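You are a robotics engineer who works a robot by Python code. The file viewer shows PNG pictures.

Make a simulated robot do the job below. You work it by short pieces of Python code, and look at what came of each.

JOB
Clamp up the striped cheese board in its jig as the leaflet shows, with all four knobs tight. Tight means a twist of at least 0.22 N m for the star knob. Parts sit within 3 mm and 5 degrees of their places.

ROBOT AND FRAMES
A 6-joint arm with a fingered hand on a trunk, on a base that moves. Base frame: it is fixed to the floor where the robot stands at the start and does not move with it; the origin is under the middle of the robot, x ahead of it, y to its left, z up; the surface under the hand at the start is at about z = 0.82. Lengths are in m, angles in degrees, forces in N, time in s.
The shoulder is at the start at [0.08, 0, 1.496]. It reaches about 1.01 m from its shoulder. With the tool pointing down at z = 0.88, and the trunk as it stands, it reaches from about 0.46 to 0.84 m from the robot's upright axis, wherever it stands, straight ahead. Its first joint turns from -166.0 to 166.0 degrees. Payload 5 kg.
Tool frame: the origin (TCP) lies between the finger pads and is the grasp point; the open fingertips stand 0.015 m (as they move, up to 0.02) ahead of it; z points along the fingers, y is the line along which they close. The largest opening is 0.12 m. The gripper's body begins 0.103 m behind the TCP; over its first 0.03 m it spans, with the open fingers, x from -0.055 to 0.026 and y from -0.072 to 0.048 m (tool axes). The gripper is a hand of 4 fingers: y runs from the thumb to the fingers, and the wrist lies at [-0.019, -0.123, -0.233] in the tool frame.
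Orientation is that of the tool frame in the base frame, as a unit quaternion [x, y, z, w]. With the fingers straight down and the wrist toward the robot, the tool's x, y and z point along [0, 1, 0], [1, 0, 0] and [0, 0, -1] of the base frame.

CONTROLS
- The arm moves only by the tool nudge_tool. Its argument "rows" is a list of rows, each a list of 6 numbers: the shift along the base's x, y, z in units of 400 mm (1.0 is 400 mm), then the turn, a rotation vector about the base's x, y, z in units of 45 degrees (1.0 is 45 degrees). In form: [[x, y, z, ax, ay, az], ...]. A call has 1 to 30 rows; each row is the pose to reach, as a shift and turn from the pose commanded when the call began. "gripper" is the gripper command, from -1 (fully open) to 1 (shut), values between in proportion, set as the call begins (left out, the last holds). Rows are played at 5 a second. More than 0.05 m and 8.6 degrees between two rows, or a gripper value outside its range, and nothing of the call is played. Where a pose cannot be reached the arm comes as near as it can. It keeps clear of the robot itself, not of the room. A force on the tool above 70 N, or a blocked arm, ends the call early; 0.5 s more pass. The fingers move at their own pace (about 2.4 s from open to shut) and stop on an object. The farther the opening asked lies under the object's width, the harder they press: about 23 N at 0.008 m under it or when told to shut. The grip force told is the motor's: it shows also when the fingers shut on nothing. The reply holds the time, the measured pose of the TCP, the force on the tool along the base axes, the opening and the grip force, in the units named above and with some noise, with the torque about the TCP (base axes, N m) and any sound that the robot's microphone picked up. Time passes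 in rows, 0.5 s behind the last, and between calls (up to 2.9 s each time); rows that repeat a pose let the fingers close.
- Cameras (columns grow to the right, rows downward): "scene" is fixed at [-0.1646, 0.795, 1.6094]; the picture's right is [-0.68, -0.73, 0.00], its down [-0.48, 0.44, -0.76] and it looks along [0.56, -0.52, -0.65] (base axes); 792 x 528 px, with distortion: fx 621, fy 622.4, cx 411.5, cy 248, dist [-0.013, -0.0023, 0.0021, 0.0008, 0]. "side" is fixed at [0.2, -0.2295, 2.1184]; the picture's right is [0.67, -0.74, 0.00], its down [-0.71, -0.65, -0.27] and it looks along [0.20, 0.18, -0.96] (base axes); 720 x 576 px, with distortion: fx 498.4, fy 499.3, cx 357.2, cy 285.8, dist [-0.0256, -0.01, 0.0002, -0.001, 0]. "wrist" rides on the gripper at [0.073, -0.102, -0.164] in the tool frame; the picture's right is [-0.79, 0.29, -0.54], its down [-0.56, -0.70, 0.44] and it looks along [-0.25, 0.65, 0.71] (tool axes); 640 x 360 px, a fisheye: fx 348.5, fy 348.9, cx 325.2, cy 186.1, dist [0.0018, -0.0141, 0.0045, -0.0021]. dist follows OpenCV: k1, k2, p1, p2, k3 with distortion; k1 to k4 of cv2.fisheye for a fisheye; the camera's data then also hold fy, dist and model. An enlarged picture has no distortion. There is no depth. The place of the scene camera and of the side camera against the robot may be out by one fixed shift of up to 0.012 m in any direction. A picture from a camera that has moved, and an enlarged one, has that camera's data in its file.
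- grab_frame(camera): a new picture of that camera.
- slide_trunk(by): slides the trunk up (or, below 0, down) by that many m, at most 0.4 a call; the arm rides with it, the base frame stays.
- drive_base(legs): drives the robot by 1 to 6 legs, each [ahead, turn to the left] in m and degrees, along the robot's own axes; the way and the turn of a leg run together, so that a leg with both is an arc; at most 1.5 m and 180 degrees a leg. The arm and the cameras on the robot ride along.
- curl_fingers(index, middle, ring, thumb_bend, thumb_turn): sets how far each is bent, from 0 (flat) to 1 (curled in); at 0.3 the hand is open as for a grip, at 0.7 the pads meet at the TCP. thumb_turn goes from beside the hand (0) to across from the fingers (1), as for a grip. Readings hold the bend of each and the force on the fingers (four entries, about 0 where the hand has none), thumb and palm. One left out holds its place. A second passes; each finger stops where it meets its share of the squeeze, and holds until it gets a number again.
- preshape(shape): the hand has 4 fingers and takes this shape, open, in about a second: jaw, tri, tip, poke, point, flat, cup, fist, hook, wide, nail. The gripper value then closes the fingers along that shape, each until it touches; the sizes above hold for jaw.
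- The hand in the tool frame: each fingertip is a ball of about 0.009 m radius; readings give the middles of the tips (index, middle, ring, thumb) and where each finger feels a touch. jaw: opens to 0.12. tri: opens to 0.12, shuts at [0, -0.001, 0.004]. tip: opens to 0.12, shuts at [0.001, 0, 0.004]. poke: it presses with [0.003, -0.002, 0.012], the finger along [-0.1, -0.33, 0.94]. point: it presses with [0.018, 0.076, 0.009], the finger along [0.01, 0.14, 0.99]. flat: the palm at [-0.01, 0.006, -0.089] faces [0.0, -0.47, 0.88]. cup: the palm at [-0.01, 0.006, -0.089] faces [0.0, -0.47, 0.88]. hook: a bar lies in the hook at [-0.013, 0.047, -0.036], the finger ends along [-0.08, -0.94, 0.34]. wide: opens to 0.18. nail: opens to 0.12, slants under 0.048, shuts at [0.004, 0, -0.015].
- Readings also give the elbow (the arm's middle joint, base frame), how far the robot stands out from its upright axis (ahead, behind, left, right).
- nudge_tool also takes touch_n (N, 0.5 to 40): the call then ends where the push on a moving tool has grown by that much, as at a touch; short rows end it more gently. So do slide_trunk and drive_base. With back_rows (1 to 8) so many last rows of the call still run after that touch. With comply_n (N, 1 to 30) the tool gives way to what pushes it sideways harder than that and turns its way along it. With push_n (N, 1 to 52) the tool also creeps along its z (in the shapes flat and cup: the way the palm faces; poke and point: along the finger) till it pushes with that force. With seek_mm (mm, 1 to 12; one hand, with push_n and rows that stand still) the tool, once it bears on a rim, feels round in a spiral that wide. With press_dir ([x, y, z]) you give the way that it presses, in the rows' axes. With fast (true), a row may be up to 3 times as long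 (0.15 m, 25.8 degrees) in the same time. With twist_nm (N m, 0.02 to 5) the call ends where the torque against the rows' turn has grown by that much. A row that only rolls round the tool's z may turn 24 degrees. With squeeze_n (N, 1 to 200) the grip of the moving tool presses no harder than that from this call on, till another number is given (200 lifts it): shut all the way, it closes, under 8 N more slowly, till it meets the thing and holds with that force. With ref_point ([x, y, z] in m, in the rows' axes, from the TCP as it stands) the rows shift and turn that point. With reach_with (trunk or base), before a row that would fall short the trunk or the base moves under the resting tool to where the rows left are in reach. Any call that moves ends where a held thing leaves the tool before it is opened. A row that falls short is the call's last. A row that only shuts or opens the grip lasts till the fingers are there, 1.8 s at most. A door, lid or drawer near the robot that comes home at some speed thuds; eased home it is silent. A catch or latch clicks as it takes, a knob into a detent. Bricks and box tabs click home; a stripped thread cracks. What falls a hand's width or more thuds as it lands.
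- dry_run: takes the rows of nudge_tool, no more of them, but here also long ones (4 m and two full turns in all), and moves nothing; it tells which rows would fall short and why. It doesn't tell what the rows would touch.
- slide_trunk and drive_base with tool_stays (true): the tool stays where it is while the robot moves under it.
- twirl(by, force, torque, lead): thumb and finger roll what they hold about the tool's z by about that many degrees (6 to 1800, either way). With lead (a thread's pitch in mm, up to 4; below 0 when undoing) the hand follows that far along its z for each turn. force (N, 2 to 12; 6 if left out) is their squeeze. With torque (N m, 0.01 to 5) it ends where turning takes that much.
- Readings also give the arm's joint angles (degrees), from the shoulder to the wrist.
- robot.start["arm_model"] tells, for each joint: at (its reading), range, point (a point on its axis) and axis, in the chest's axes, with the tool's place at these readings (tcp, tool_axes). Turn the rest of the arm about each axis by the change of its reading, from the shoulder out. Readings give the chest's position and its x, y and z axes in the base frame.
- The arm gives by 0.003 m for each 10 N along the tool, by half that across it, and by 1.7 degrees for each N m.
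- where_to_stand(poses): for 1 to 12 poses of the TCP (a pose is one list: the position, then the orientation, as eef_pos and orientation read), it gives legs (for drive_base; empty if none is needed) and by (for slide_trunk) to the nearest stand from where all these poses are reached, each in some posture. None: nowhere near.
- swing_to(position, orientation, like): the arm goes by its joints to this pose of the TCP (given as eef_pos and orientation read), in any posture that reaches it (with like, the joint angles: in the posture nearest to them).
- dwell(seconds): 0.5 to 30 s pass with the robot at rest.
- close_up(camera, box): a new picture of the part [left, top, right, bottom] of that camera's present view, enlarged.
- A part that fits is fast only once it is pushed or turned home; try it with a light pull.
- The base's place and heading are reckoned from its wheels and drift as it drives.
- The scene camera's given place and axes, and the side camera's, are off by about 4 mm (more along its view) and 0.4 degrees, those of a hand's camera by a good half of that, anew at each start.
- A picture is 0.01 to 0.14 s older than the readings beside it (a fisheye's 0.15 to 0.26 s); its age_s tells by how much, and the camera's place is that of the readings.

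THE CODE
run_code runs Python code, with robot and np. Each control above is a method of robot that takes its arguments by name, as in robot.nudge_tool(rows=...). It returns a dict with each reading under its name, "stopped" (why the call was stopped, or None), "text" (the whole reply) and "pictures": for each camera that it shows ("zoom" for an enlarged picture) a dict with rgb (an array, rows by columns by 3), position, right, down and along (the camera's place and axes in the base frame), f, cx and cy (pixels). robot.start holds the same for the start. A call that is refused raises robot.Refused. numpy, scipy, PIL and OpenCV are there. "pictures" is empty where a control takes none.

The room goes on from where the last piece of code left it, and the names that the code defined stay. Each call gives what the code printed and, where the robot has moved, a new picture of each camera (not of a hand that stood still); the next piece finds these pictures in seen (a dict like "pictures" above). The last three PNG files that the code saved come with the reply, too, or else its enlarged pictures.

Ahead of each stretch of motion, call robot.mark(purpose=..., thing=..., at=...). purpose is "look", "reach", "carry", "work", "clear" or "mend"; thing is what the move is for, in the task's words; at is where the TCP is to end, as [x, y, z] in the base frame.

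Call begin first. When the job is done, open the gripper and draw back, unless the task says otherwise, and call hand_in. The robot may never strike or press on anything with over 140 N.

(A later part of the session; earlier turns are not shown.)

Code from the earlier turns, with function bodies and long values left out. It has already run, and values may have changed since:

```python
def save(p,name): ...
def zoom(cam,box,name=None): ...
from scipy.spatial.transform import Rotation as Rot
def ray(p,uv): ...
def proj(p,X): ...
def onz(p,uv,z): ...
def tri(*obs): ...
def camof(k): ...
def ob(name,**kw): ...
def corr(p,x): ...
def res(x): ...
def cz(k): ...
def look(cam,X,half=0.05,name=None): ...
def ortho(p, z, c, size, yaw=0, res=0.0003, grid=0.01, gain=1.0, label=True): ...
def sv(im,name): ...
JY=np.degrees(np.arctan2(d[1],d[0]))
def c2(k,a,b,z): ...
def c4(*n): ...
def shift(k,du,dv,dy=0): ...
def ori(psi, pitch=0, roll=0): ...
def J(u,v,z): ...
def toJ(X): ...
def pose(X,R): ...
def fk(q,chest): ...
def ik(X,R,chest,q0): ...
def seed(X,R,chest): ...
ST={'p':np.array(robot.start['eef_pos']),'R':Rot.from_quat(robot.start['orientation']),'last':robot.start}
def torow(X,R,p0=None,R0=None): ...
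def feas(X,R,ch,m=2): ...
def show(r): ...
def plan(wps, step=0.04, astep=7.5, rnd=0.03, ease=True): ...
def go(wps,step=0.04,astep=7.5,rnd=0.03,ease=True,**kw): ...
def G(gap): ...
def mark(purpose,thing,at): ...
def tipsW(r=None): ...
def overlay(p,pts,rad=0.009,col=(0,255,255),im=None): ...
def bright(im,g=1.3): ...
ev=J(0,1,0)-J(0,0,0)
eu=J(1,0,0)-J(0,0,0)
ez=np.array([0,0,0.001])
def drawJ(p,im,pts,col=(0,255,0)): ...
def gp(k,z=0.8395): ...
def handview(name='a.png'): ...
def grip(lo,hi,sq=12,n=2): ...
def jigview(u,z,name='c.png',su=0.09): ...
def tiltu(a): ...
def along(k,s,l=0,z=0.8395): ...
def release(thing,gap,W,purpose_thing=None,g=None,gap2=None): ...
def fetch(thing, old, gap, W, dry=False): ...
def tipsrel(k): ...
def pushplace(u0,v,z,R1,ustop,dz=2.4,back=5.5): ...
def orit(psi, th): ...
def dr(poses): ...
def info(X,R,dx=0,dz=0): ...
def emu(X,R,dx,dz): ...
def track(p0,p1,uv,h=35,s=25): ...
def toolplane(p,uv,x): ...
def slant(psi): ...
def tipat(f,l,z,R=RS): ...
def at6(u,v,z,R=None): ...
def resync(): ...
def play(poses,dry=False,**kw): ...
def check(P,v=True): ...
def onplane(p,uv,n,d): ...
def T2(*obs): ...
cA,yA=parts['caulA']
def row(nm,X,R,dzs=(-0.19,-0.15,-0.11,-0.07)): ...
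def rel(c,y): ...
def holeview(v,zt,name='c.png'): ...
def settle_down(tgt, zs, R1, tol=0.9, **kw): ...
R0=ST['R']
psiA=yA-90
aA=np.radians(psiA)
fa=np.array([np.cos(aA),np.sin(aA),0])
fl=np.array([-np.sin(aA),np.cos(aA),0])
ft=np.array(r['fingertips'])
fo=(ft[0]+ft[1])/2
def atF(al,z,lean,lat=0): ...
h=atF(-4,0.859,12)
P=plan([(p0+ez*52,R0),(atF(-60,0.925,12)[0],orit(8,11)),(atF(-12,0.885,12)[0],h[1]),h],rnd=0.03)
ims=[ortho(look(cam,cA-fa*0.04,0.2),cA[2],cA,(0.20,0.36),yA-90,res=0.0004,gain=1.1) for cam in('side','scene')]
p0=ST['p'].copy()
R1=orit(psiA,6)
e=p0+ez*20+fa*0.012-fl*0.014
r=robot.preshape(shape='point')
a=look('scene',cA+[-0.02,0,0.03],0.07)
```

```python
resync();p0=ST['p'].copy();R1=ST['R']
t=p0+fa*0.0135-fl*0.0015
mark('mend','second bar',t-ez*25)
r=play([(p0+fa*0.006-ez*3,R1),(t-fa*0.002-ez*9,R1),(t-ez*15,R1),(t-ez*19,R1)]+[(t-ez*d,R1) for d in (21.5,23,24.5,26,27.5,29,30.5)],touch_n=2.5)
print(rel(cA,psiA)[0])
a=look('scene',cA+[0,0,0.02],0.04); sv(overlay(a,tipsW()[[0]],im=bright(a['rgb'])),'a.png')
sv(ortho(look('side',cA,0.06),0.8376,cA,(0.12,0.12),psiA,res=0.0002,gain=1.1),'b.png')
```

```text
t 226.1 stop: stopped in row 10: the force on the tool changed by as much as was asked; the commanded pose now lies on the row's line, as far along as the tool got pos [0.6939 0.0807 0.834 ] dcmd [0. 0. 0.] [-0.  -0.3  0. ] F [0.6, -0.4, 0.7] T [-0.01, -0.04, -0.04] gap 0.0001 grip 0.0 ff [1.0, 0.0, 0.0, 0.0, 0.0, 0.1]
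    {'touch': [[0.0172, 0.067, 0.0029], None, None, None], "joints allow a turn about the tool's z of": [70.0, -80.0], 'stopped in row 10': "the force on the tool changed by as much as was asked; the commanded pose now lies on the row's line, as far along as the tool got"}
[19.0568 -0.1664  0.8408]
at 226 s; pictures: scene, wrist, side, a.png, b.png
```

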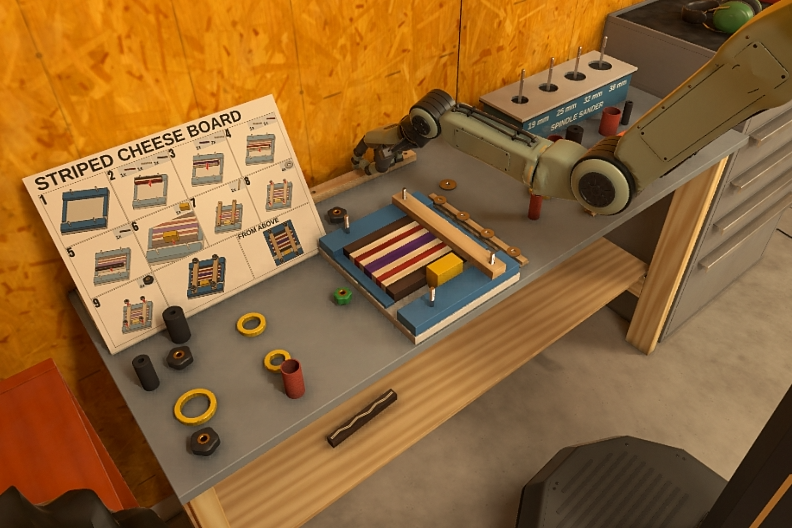

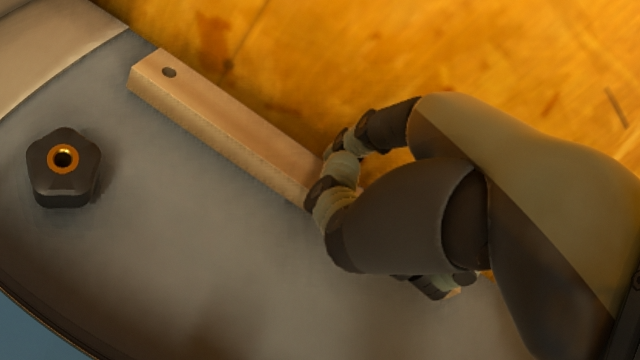

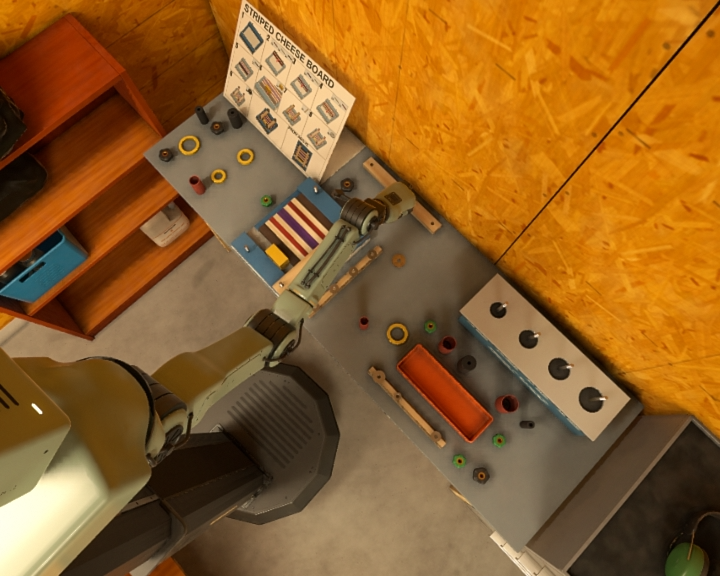

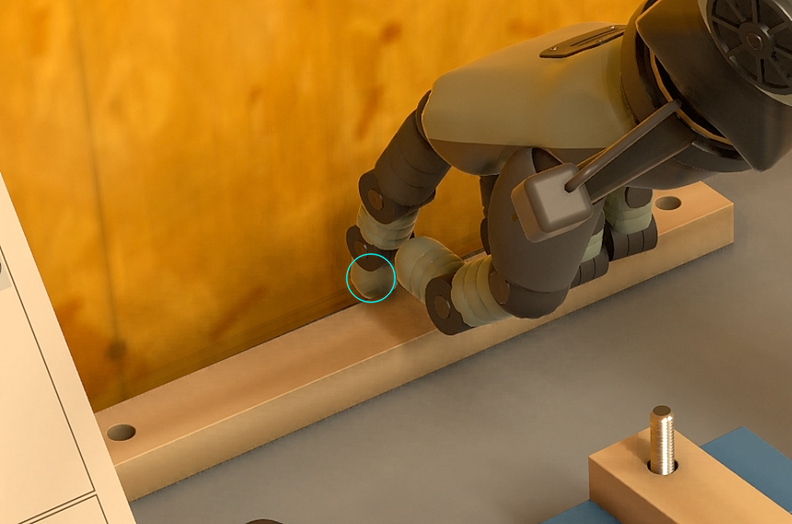

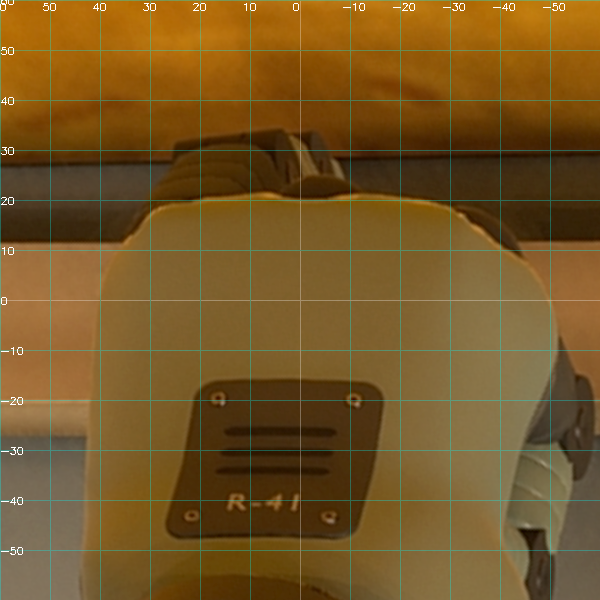

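```python
resync();p0=ST['p'].copy();R1=ST['R']
mark('work','second bar',p0-fa*0.044)
r=play([(p0-fa*d/1000-ez*z,R1) for d,z in ((2,0.7),(6,1.5),(13,2),(21,2),(29,2),(36,2),(41,2),(44,2))])
print(rel(cA,psiA)[0])
ims=[ortho(look(cam,cA-fa*0.04,0.2),cA[2],cA,(0.20,0.36),yA-90,res=0.0004,gain=1.1) for cam in('side','scene')]
sv(np.vstack(ims),'b.png')
```

```text
t 228.0 stop: None pos [0.6503 0.0861 0.8314] dcmd [ 0.2  1.3 -0.6] [0. 0. 0.] F [0.1, 0.1, -0.4] T [0.02, -0.02, 0.04] gap 0.115 grip 0.1 ff [0.4, 0.0, 0.0, 0.0, 0.0, 0.0]
    {'touch': [[0.0175, 0.0663, 0.0008], None, None, None], "joints allow a turn about the tool's z of": [90.0, -100.0]}
[-25.2676  -0.3352   0.8392]
at 228 s; pictures: scene, wrist, side, b.png
```

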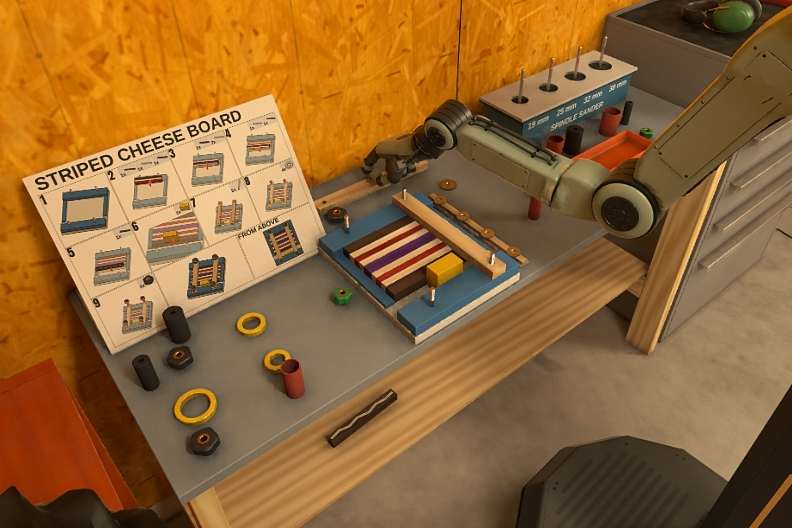

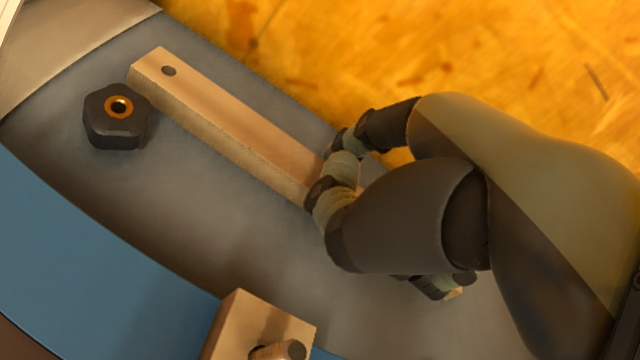

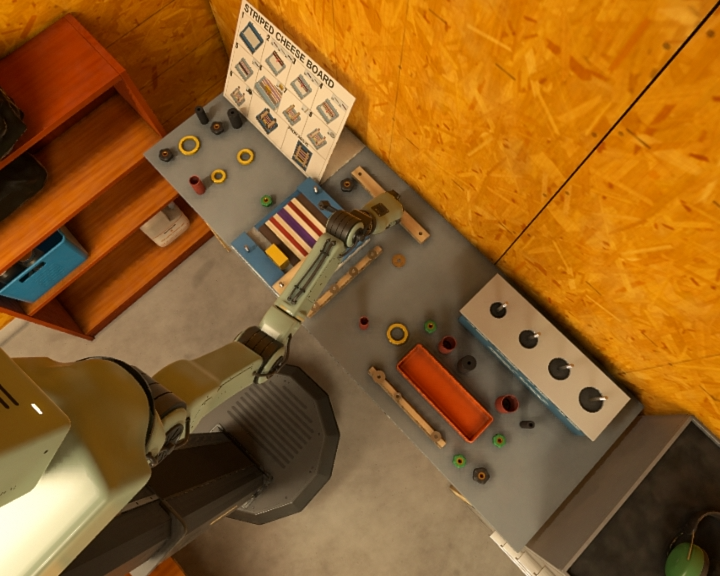

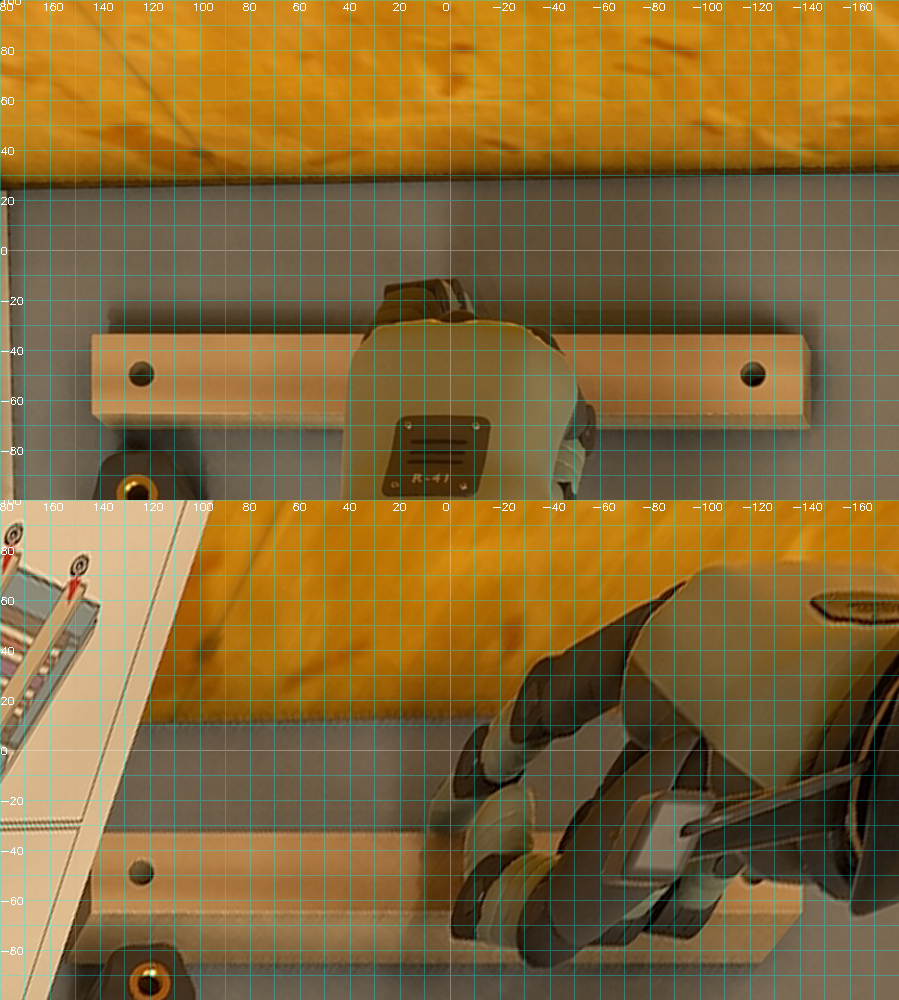

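```python
resync();p0=ST['p'].copy()
cA2=cA-fa*0.0495+fl*0.0012
R1=orit(psiA,1.2)
e=cA2-fa*0.013;e[2]=0.866
mark('reach','second bar',[cA2[0],cA2[1],0.8372])
r=play([(p0+fa*0.003+ez*3,ST['R']),(p0+fa*0.012+ez*17+fl*0.005,orit(psiA,4)),(e-fa*0.010-ez*3,orit(psiA,2)),(e,R1)])
r=robot.preshape(shape='tri');show(r)
print(rel(cA2,psiA))
resync();p0=ST['p'].copy()
# narrow the fingers while sinking; centre over the bar only as they come in
h=np.array([cA2[0],cA2[1],0.853])
P=[(p0+(h-p0)*s,R1) for s in (0.03,0.08,0.16,0.3,0.5,0.72,0.9,1.0)]
r=play(P,gripper=G(0.044))
print(rel(cA2,psiA))
a=look('scene',cA2+[0,0,0.02],0.06); sv(overlay(a,tipsW()[[0,1,3]],im=bright(a['rgb'])),'a.png')
```

```text
t 229.2 stop: None pos [0.6872 0.0994 0.8662] dcmd [-1.  -0.4  0.2] [-0.   0.3  0.2] F [-0.2, -0.6, 0.4] T [-0.01, -0.01, -0.01] gap 0.0 grip 0.2 ff [0.0, 0.0, 0.1, 0.1, 0.0, 0.0]
    {"joints allow a turn about the tool's z of": [70.0, -80.0]}
t 230.1 stop: None pos [0.6873 0.0995 0.8665] dcmd [-0.9 -0.3  0.5] [-0.1  0.2  0.3] F [-0.3, 0.1, -0.2] T [-0.01, -0.01, 0.05] gap 0.1122 grip 0.1 ff [0.0, 0.0, 0.1, 0.0, 0.0, 0.1]
[[ 55.5555  10.6501   0.8641]
 [ 51.7099 -11.8747   0.8618]
 [-23.9965 -33.6189   0.9325]
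 [-76.5595   1.5606   0.8606]]
t 232.1 stop: None pos [0.7005 0.0984 0.8536] dcmd [-0.6 -0.2  0.6] [ 0.2 -0.1 -0.1] F [-0.8, 0.3, 0.4] T [0.01, 0.01, -0.04] gap 0.0448 grip 0.0 ff [0.0, 0.0, 0.0, 0.1, 0.0, 0.0]
    {"joints allow a turn about the tool's z of": [60.0, -70.0]}
[[ 30.3236  11.1871   0.8496]
 [ 30.3971 -11.3105   0.849 ]
 [-10.2049 -33.6075   0.918 ]
 [-32.6151  -0.5014   0.8497]]
at 232 s; pictures: scene, wrist, side, a.png
```

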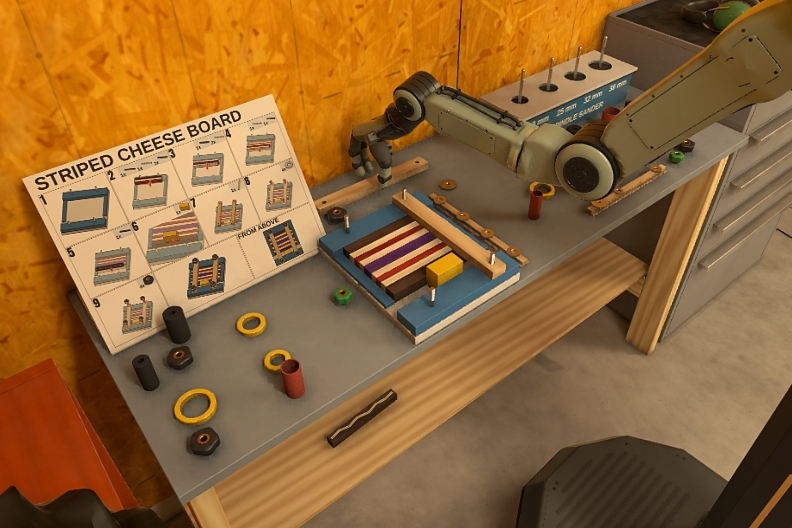

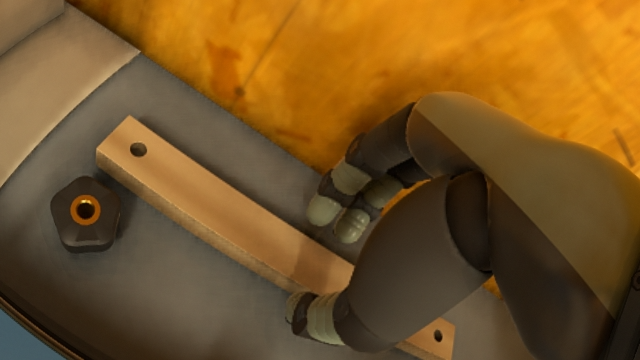

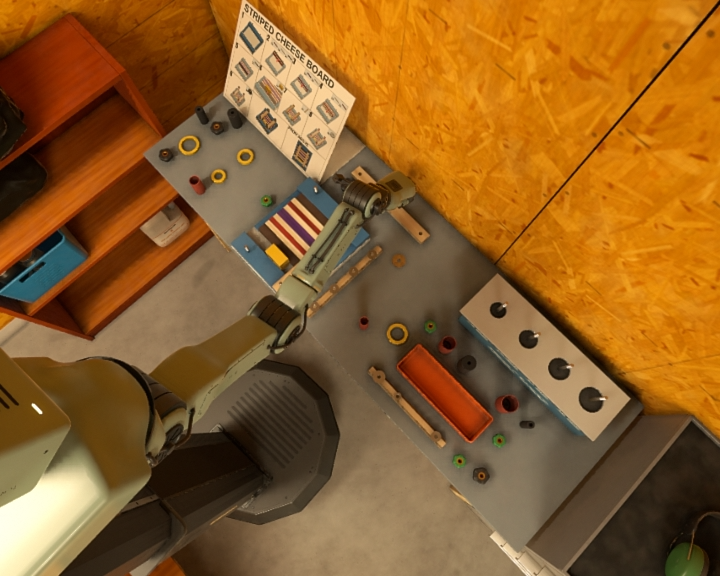

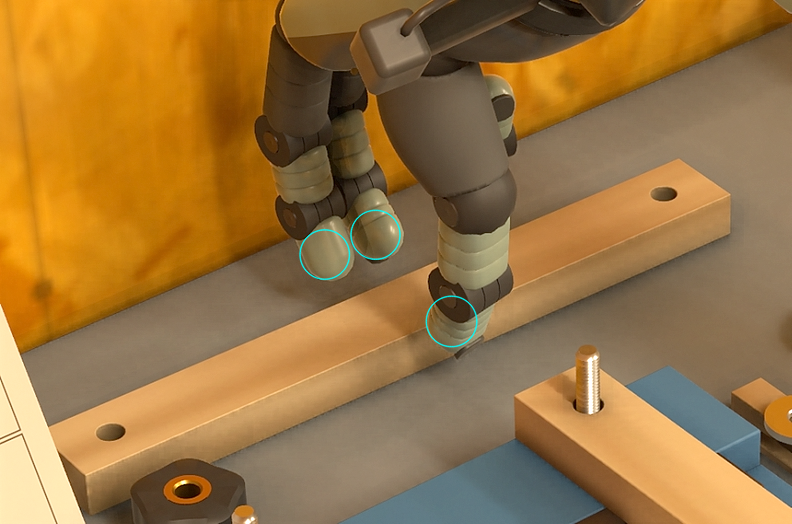

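```python
resync();p0=ST['p'].copy();R1=orit(psiA,1.2)
g=p0+fa*0.0006;g[2]=0.8375
mark('reach','second bar',g)
r=play([(g+ez*d,R1) for d in (13,8.5,4.5,1.5,0)],touch_n=3)
ok=(not r['stopped']) and grip(0.024,0.034,sq=16)
rr=rel(cA2,psiA);print(rr)
if ok:
    resync();p0=ST['p'].copy()
    d=p0-cA2;offx=d@fl*1000;print('tcp offset along tool x',offx)
    Rp=orit(JY+90,1.2)
    h=J(-offx,68+2.0,0.9235)
    mark('carry','second bar',J(-offx,70,0.877))
    P=plan([(p0+[-0.008,0,0.098],R1),([0.61,0.11,0.942],orit(20,1.2)),([0.49,0.225,0.94],orit(72,1.2)),(h+ez*12,Rp),(h,Rp)],rnd=0.035,step=0.035)
    check(P)
    r=play(P)
    print(toJ(r['eef_pos']))
    holeview(68,r['eef_pos'][2]+0.0003)
```

```text
t 233.4 stop: None pos [0.7011 0.0984 0.8369] dcmd [ 0.   0.1 -0.6] [ 0.2 -0.1 -0.1] F [-0.2, 0.3, 0.0] T [0.01, -0.01, 0.01] gap 0.0449 grip 0.0 ff [0.0, 0.1, 0.0, 0.0, 0.1, 0.0]
    {"joints allow a turn about the tool's z of": [60.0, -70.0]}
t 235.1 stop: None pos [0.701  0.0985 0.8369] dcmd [-0.1  0.2 -0.6] [ 0.2 -0.1 -0.1] F [-0.4, 0.7, 0.2] T [0.01, 0.03, 0.01] gap 0.0256 grip 16.0 ff [9.1, 6.8, 0.0, 0.1, 15.9, 0.0]
    {'mean force': [-0.09, 0.06, -0.03], 'touch': [[0.0103, 0.0135, 0.0043], [-0.0113, 0.0138, 0.0041], None, [0.0001, -0.0182, 0.0035]], "joints allow a turn about the tool's z of": [60.0, -70.0]}
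[[ 20.5358  10.5562   0.8317]
 [ 20.5696 -11.5484   0.8328]
 [-10.7045 -33.2924   0.9097]
 [-25.7067   0.3361   0.8322]]
tcp offset along tool x -0.12752938758679222
rows 17 elbow j 67..101 wrist 99 err 0.0 elbow x rel 0.237 z 1.041
t 239.0 stop: None pos [0.4557 0.2731 0.9236] dcmd [-2.4  1.2  0.1] [-0.4 -0.3 -0. ] F [0.5, 0.0, -0.3] T [0.0, -0.01, -0.01] gap 0.0254 grip 16.2 ff [9.0, 6.6, 0.0, 0.0, 15.6, 0.0]
    {'touch': [[0.0111, 0.014, 0.004], [-0.0115, 0.0137, 0.0031], None, [0.0003, -0.018, 0.0043]], "joints allow a turn about the tool's z of": [140.0, -40.0]}
[-2.3868 71.0154]
at 239 s; pictures: scene, wrist, side, c.png
```

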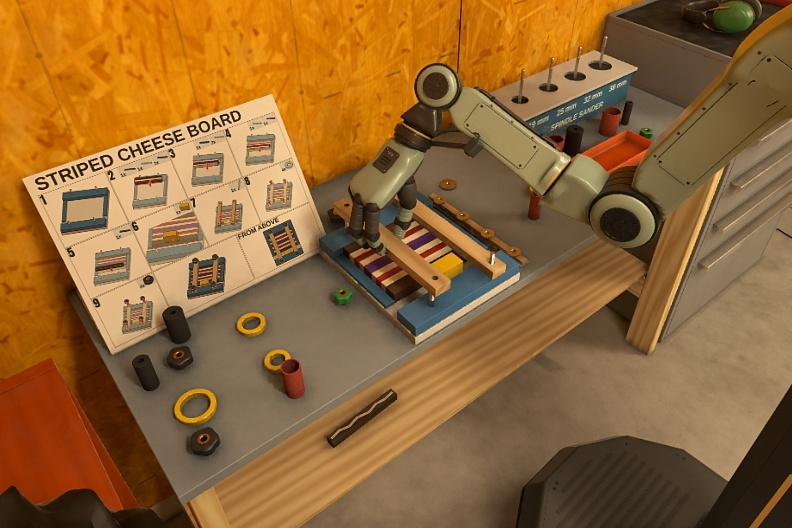

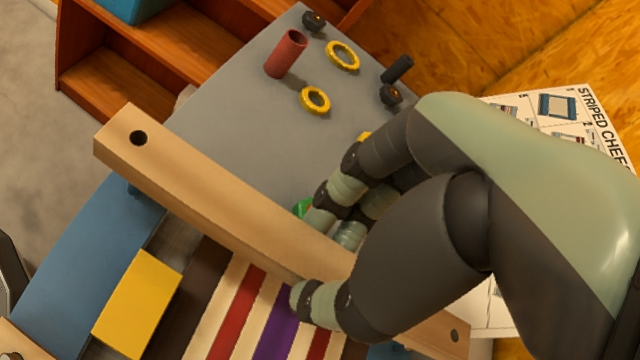

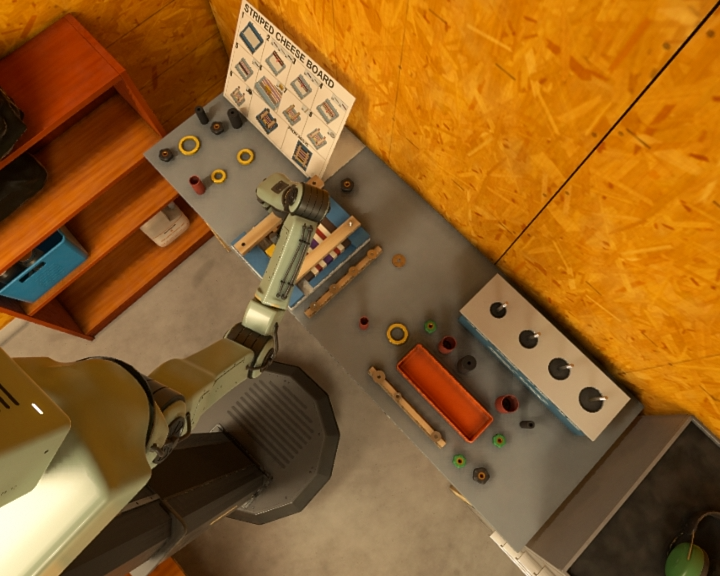

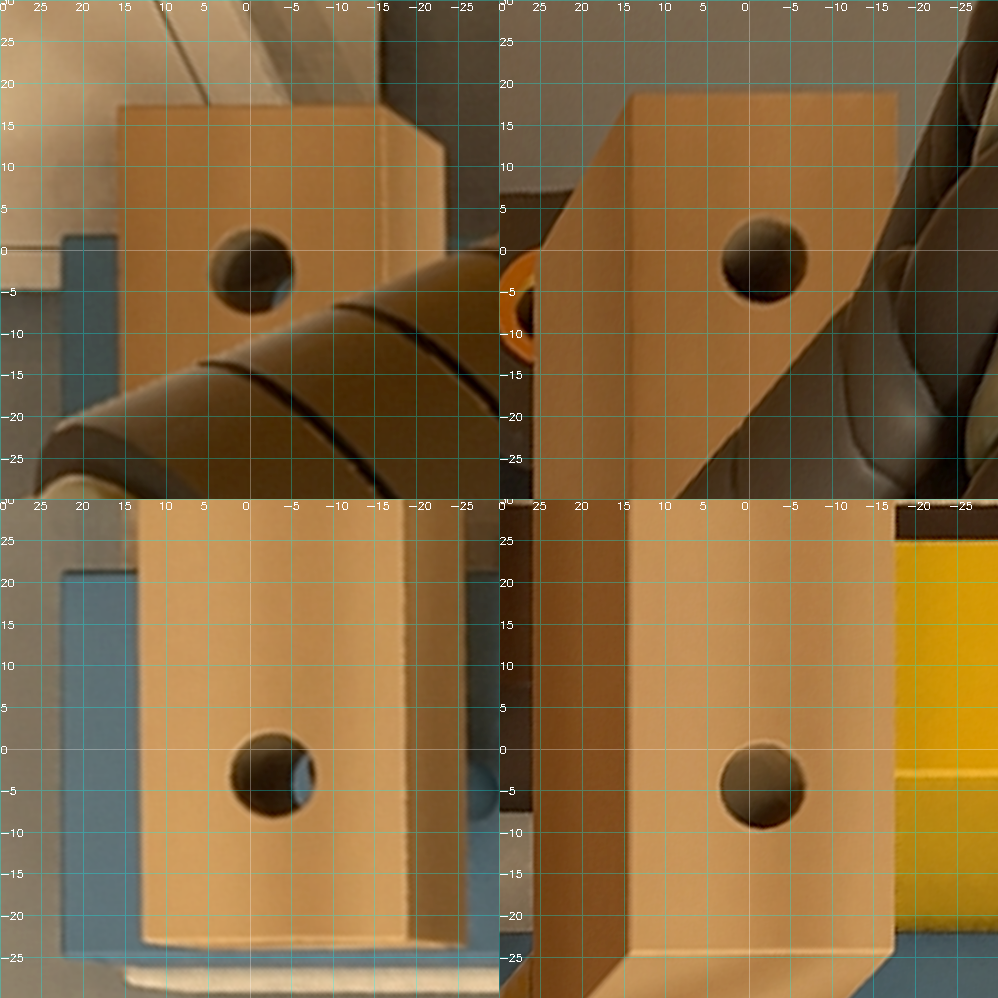

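```python
resync();p0=ST['p'].copy()
R1=Rot.from_rotvec(ev*1000*np.radians(0.5))*Rot.from_euler('z',-0.39,degrees=True)*ST['R']
t2=p0+eu*2.5+ev*1.75
r=play([(p0+(t2-p0)*0.7-ez*2,R1),(t2-ez*4.5,R1)],touch_n=2.5)
print(toJ(r['eef_pos']))
holeview(68,r['eef_pos'][2]+0.0003)
```

```text
t 239.9 stop: None pos [0.4588 0.2742 0.9197] dcmd [ 0.5 -0.5  0.6] [ 0.3 -0.3  0.3] F [0.7, 0.0, -0.4] T [0.03, 0.03, 0.01] gap 0.0254 grip 16.3 ff [8.9, 6.6, 0.0, 0.0, 15.5, 0.0]
    {'touch': [[0.0103, 0.0136, 0.005], [-0.0116, 0.0132, 0.0049], None, [-0.0003, -0.0184, 0.0035]], "joints allow a turn about the tool's z of": [140.0, -40.0]}
[ 0.626  72.3355]
at 240 s; pictures: scene, wrist, side, c.png
```

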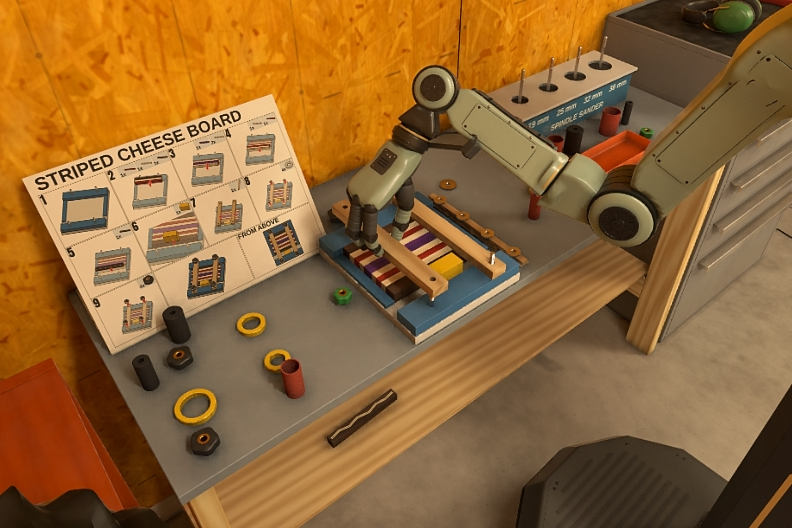

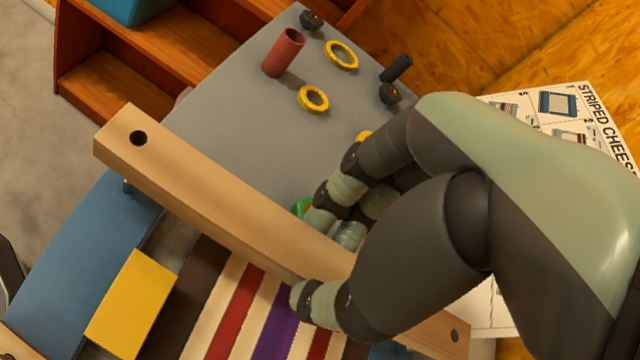

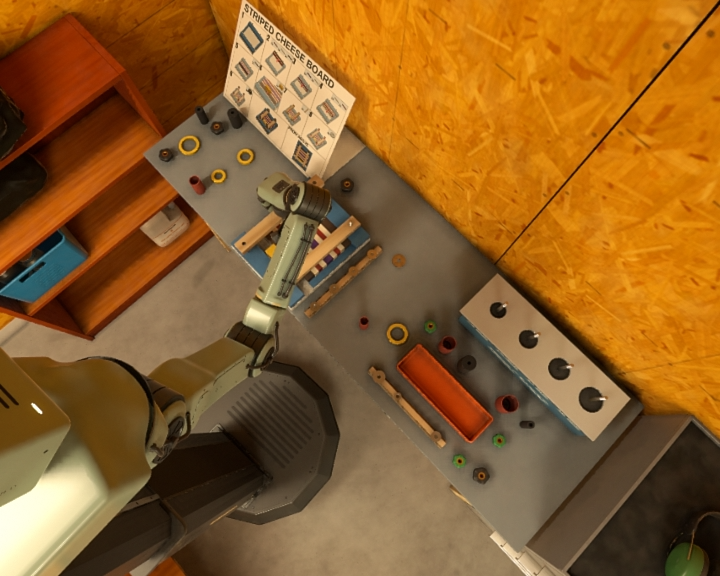

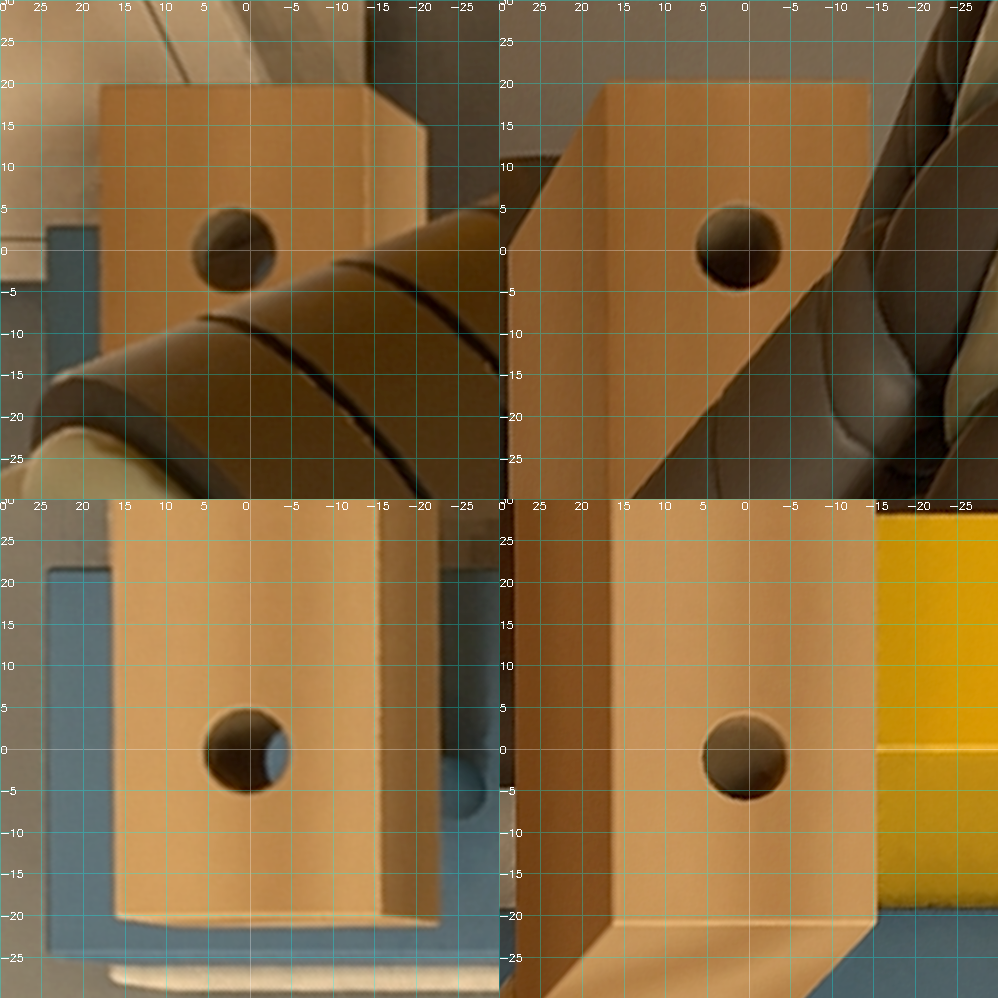

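```python
resync();p0=ST['p'].copy()
R1=Rot.from_euler('z',-0.3,degrees=True)*ST['R']
t2=p0+eu*0.2-ev*0.85
P=[(t2-ez*d,R1) for d in (0.7,2.2,3.7,5.5,8.5,13,18,23,28,33,37,40,41.5,43,44.5,46,47.5)]
r=play(P,touch_n=5)
print(toJ(r['eef_pos']))
holeview(68,r['eef_pos'][2]+0.0003)
```

```text
t 241.6 stop: stopped in row 6: the force on the tool changed by as much as was asked; the commanded pose now lies on the row's line, as far along as the tool got pos [0.4613 0.2724 0.9164] dcmd [0. 0. 0.] [-0.1  0.  -0. ] F [-0.3, -0.2, -0.8] T [-0.02, 0.03, -0.02] gap 0.0254 grip 16.1 ff [9.3, 6.7, 0.0, 0.0, 16.3, 0.0]
    {'touch': [[0.0113, 0.0143, 0.0045], [-0.0122, 0.0156, 0.0034], None, [-0.0012, -0.0174, 0.0038]], "joints allow a turn about the tool's z of": [140.0, -40.0], 'stopped in row 6': "the force on the tool changed by as much as was asked; the commanded pose now lies on the row's line, as far along as the tool got"}
[ 3.249 70.72 ]
at 242 s; pictures: scene, wrist, side, c.png
```

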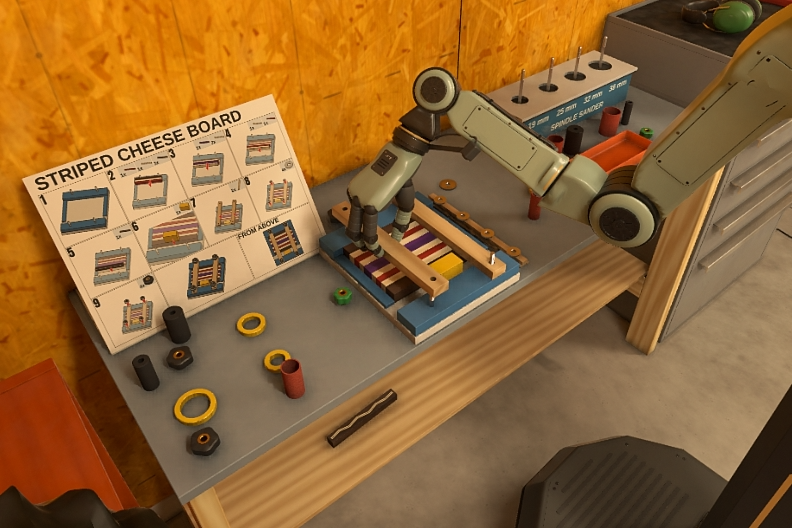

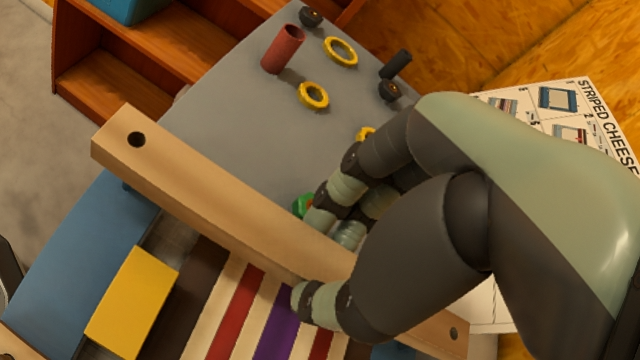

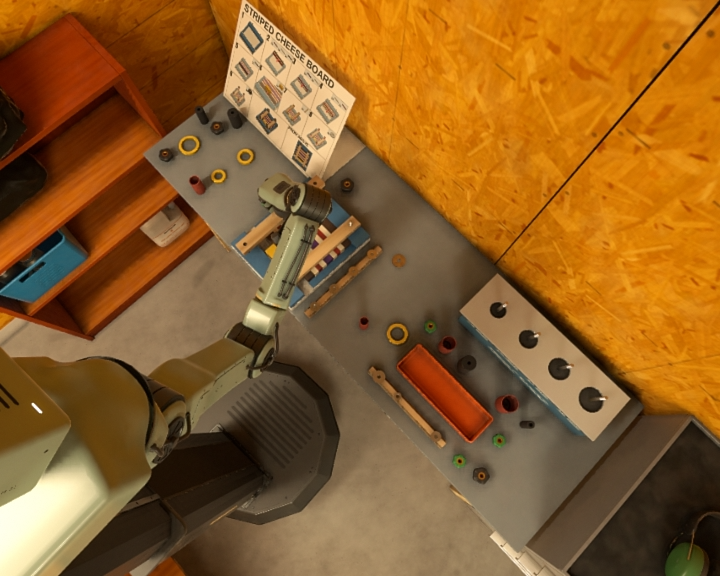

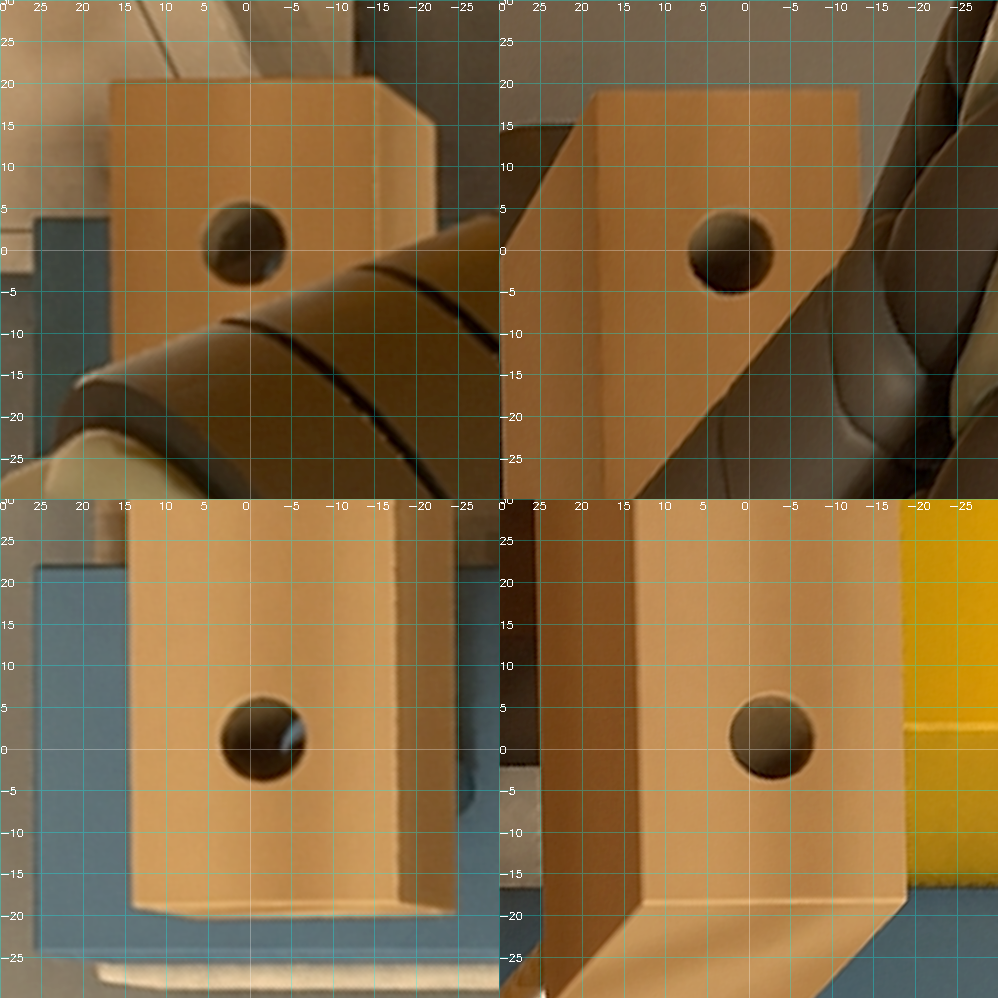

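```python
resync();p0=ST['p'].copy()
R1=Rot.from_euler('z',-0.8,degrees=True)*ST['R']
t2=p0-eu*1.2+ev*0.6
P=[(t2+ez*0.3,R1),(t2-ez*0.7,R1)]+[(t2-ez*d,R1) for d in (2,3.5,5.5,8)]
r=play(P,touch_n=4)
print(toJ(r['eef_pos']))
if not r['stopped']:
    P=[(t2-ez*d,R1) for d in (11,15.5,20.5,25.5,30.5,34.5,37,38.5,40,41.5,43,44.5)]
    r=play(P,touch_n=6)
    print(toJ(r['eef_pos']))
holeview(68,r['eef_pos'][2]+0.0003)
```

```text
t 243.1 stop: None pos [0.4612 0.2736 0.9099] dcmd [1.1 0.5 1.5] [0.  0.1 0.2] F [0.3, -1.0, -1.9] T [0.01, -0.01, 0.0] gap 0.0249 grip 15.8 ff [8.3, 6.9, 0.0, 0.1, 15.4, 0.0]
    {'touch': [[0.0108, 0.0139, 0.0056], [-0.0112, 0.0156, 0.0036], None, [-0.0002, -0.0182, 0.0041]], "joints allow a turn about the tool's z of": [140.0, -40.0]}
[ 3.063  71.9097]
t 244.8 stop: stopped in row 6: the force on the tool changed by as much as was asked; the commanded pose now lies on the row's line, as far along as the tool got pos [0.4598 0.2745 0.892 ] dcmd [0. 0. 0.] [0.  0.1 0.2] F [-0.6, 0.3, -0.5] T [0.01, -0.03, 0.04] gap 0.0251 grip 16.1 ff [8.5, 6.8, 0.1, 0.1, 15.5, 0.1]
    {'touch': [[0.0116, 0.0135, 0.0052], [-0.0111, 0.0143, 0.0036], None, [-0.0002, -0.0184, 0.0044]], "joints allow a turn about the tool's z of": [150.0, -50.0], 'stopped in row 6': "the force on the tool changed by as much as was asked; the commanded pose now lies on the row's line, as far along as the tool got"}
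[ 1.6019 72.7067]
at 245 s; pictures: scene, wrist, side, c.png
```

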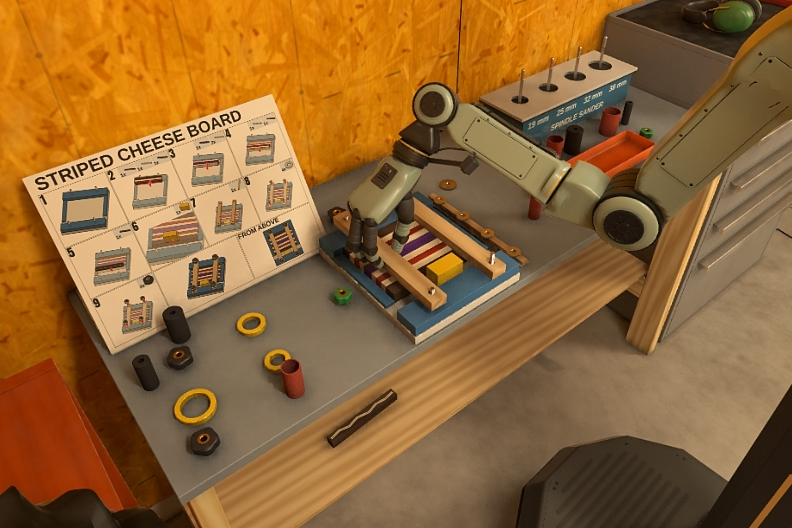

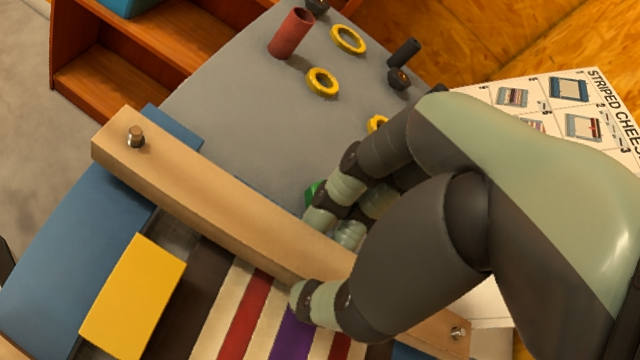

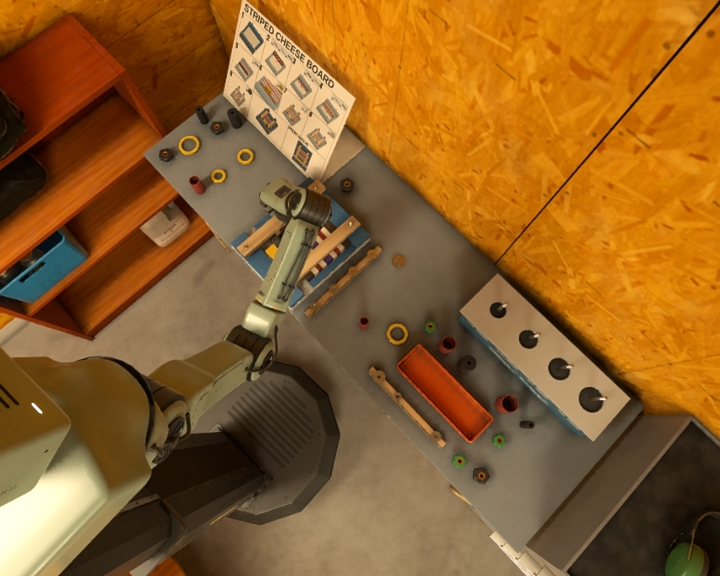

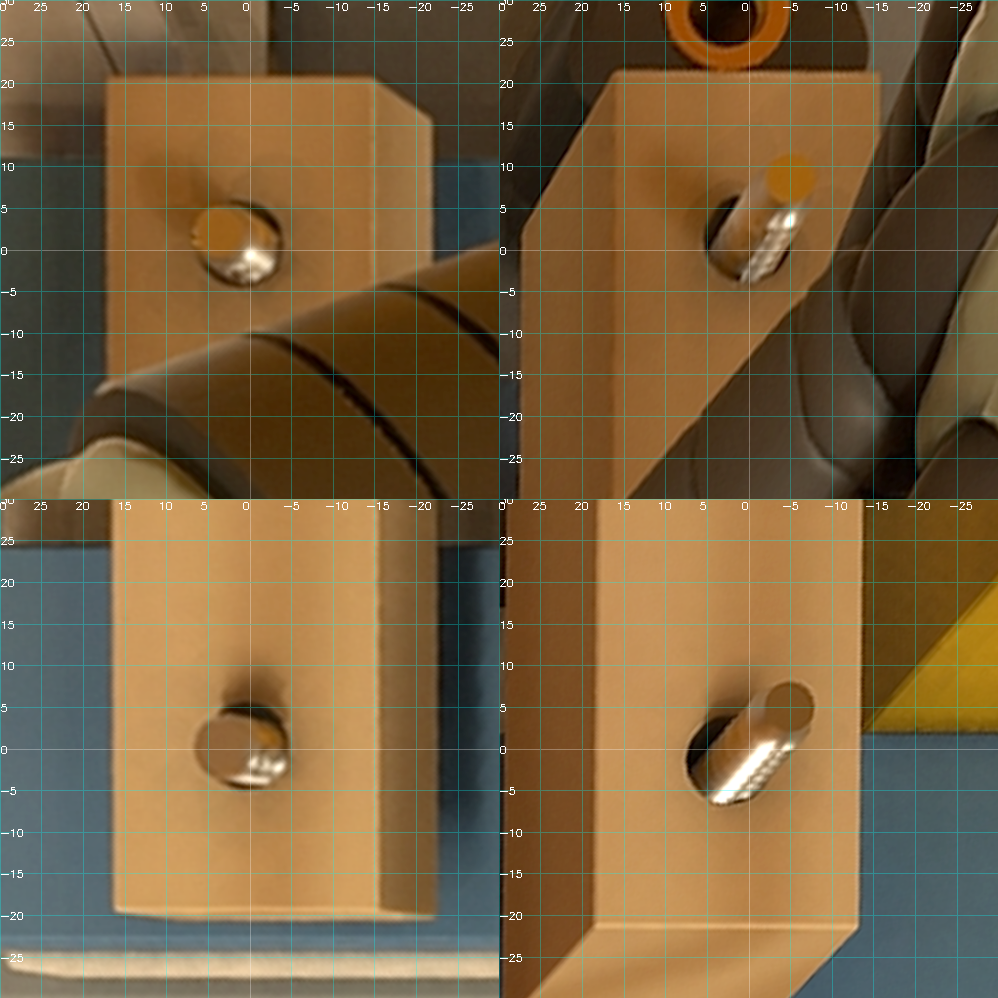

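```python
resync();p0=ST['p'].copy();R1=ST['R']
t2=p0-eu*0.6-ev*0.9
P=[(t2-ez*d,R1) for d in (0.7,3,7,11,13.5,15,16.5,18,19.5,21)]
r=play(P,touch_n=6)
print(toJ(r['eef_pos']))
holeview(68,0.8765)
```

```text
t 247.1 stop: stopped in row 9: the force on the tool changed by as much as was asked; the commanded pose now lies on the row's line, as far along as the tool got pos [0.4598 0.274  0.8768] dcmd [0. 0. 0.] [0. 0. 0.] F [0.7, -0.2, 0.4] T [-0.07, 0.0, 0.05] gap 0.0251 grip 15.7 ff [9.0, 6.9, 0.1, 0.0, 15.8, 0.1]
    {'touch': [[0.0112, 0.0132, 0.005], [-0.0116, 0.0144, 0.0042], None, [0.0014, -0.0179, 0.004]], "joints allow a turn about the tool's z of": [150.0, -60.0], 'stopped in row 9': "the force on the tool changed by as much as was asked; the commanded pose now lies on the row's line, as far along as the tool got"}
[ 1.6378 72.208 ]
at 247 s; pictures: scene, wrist, side, c.png
```

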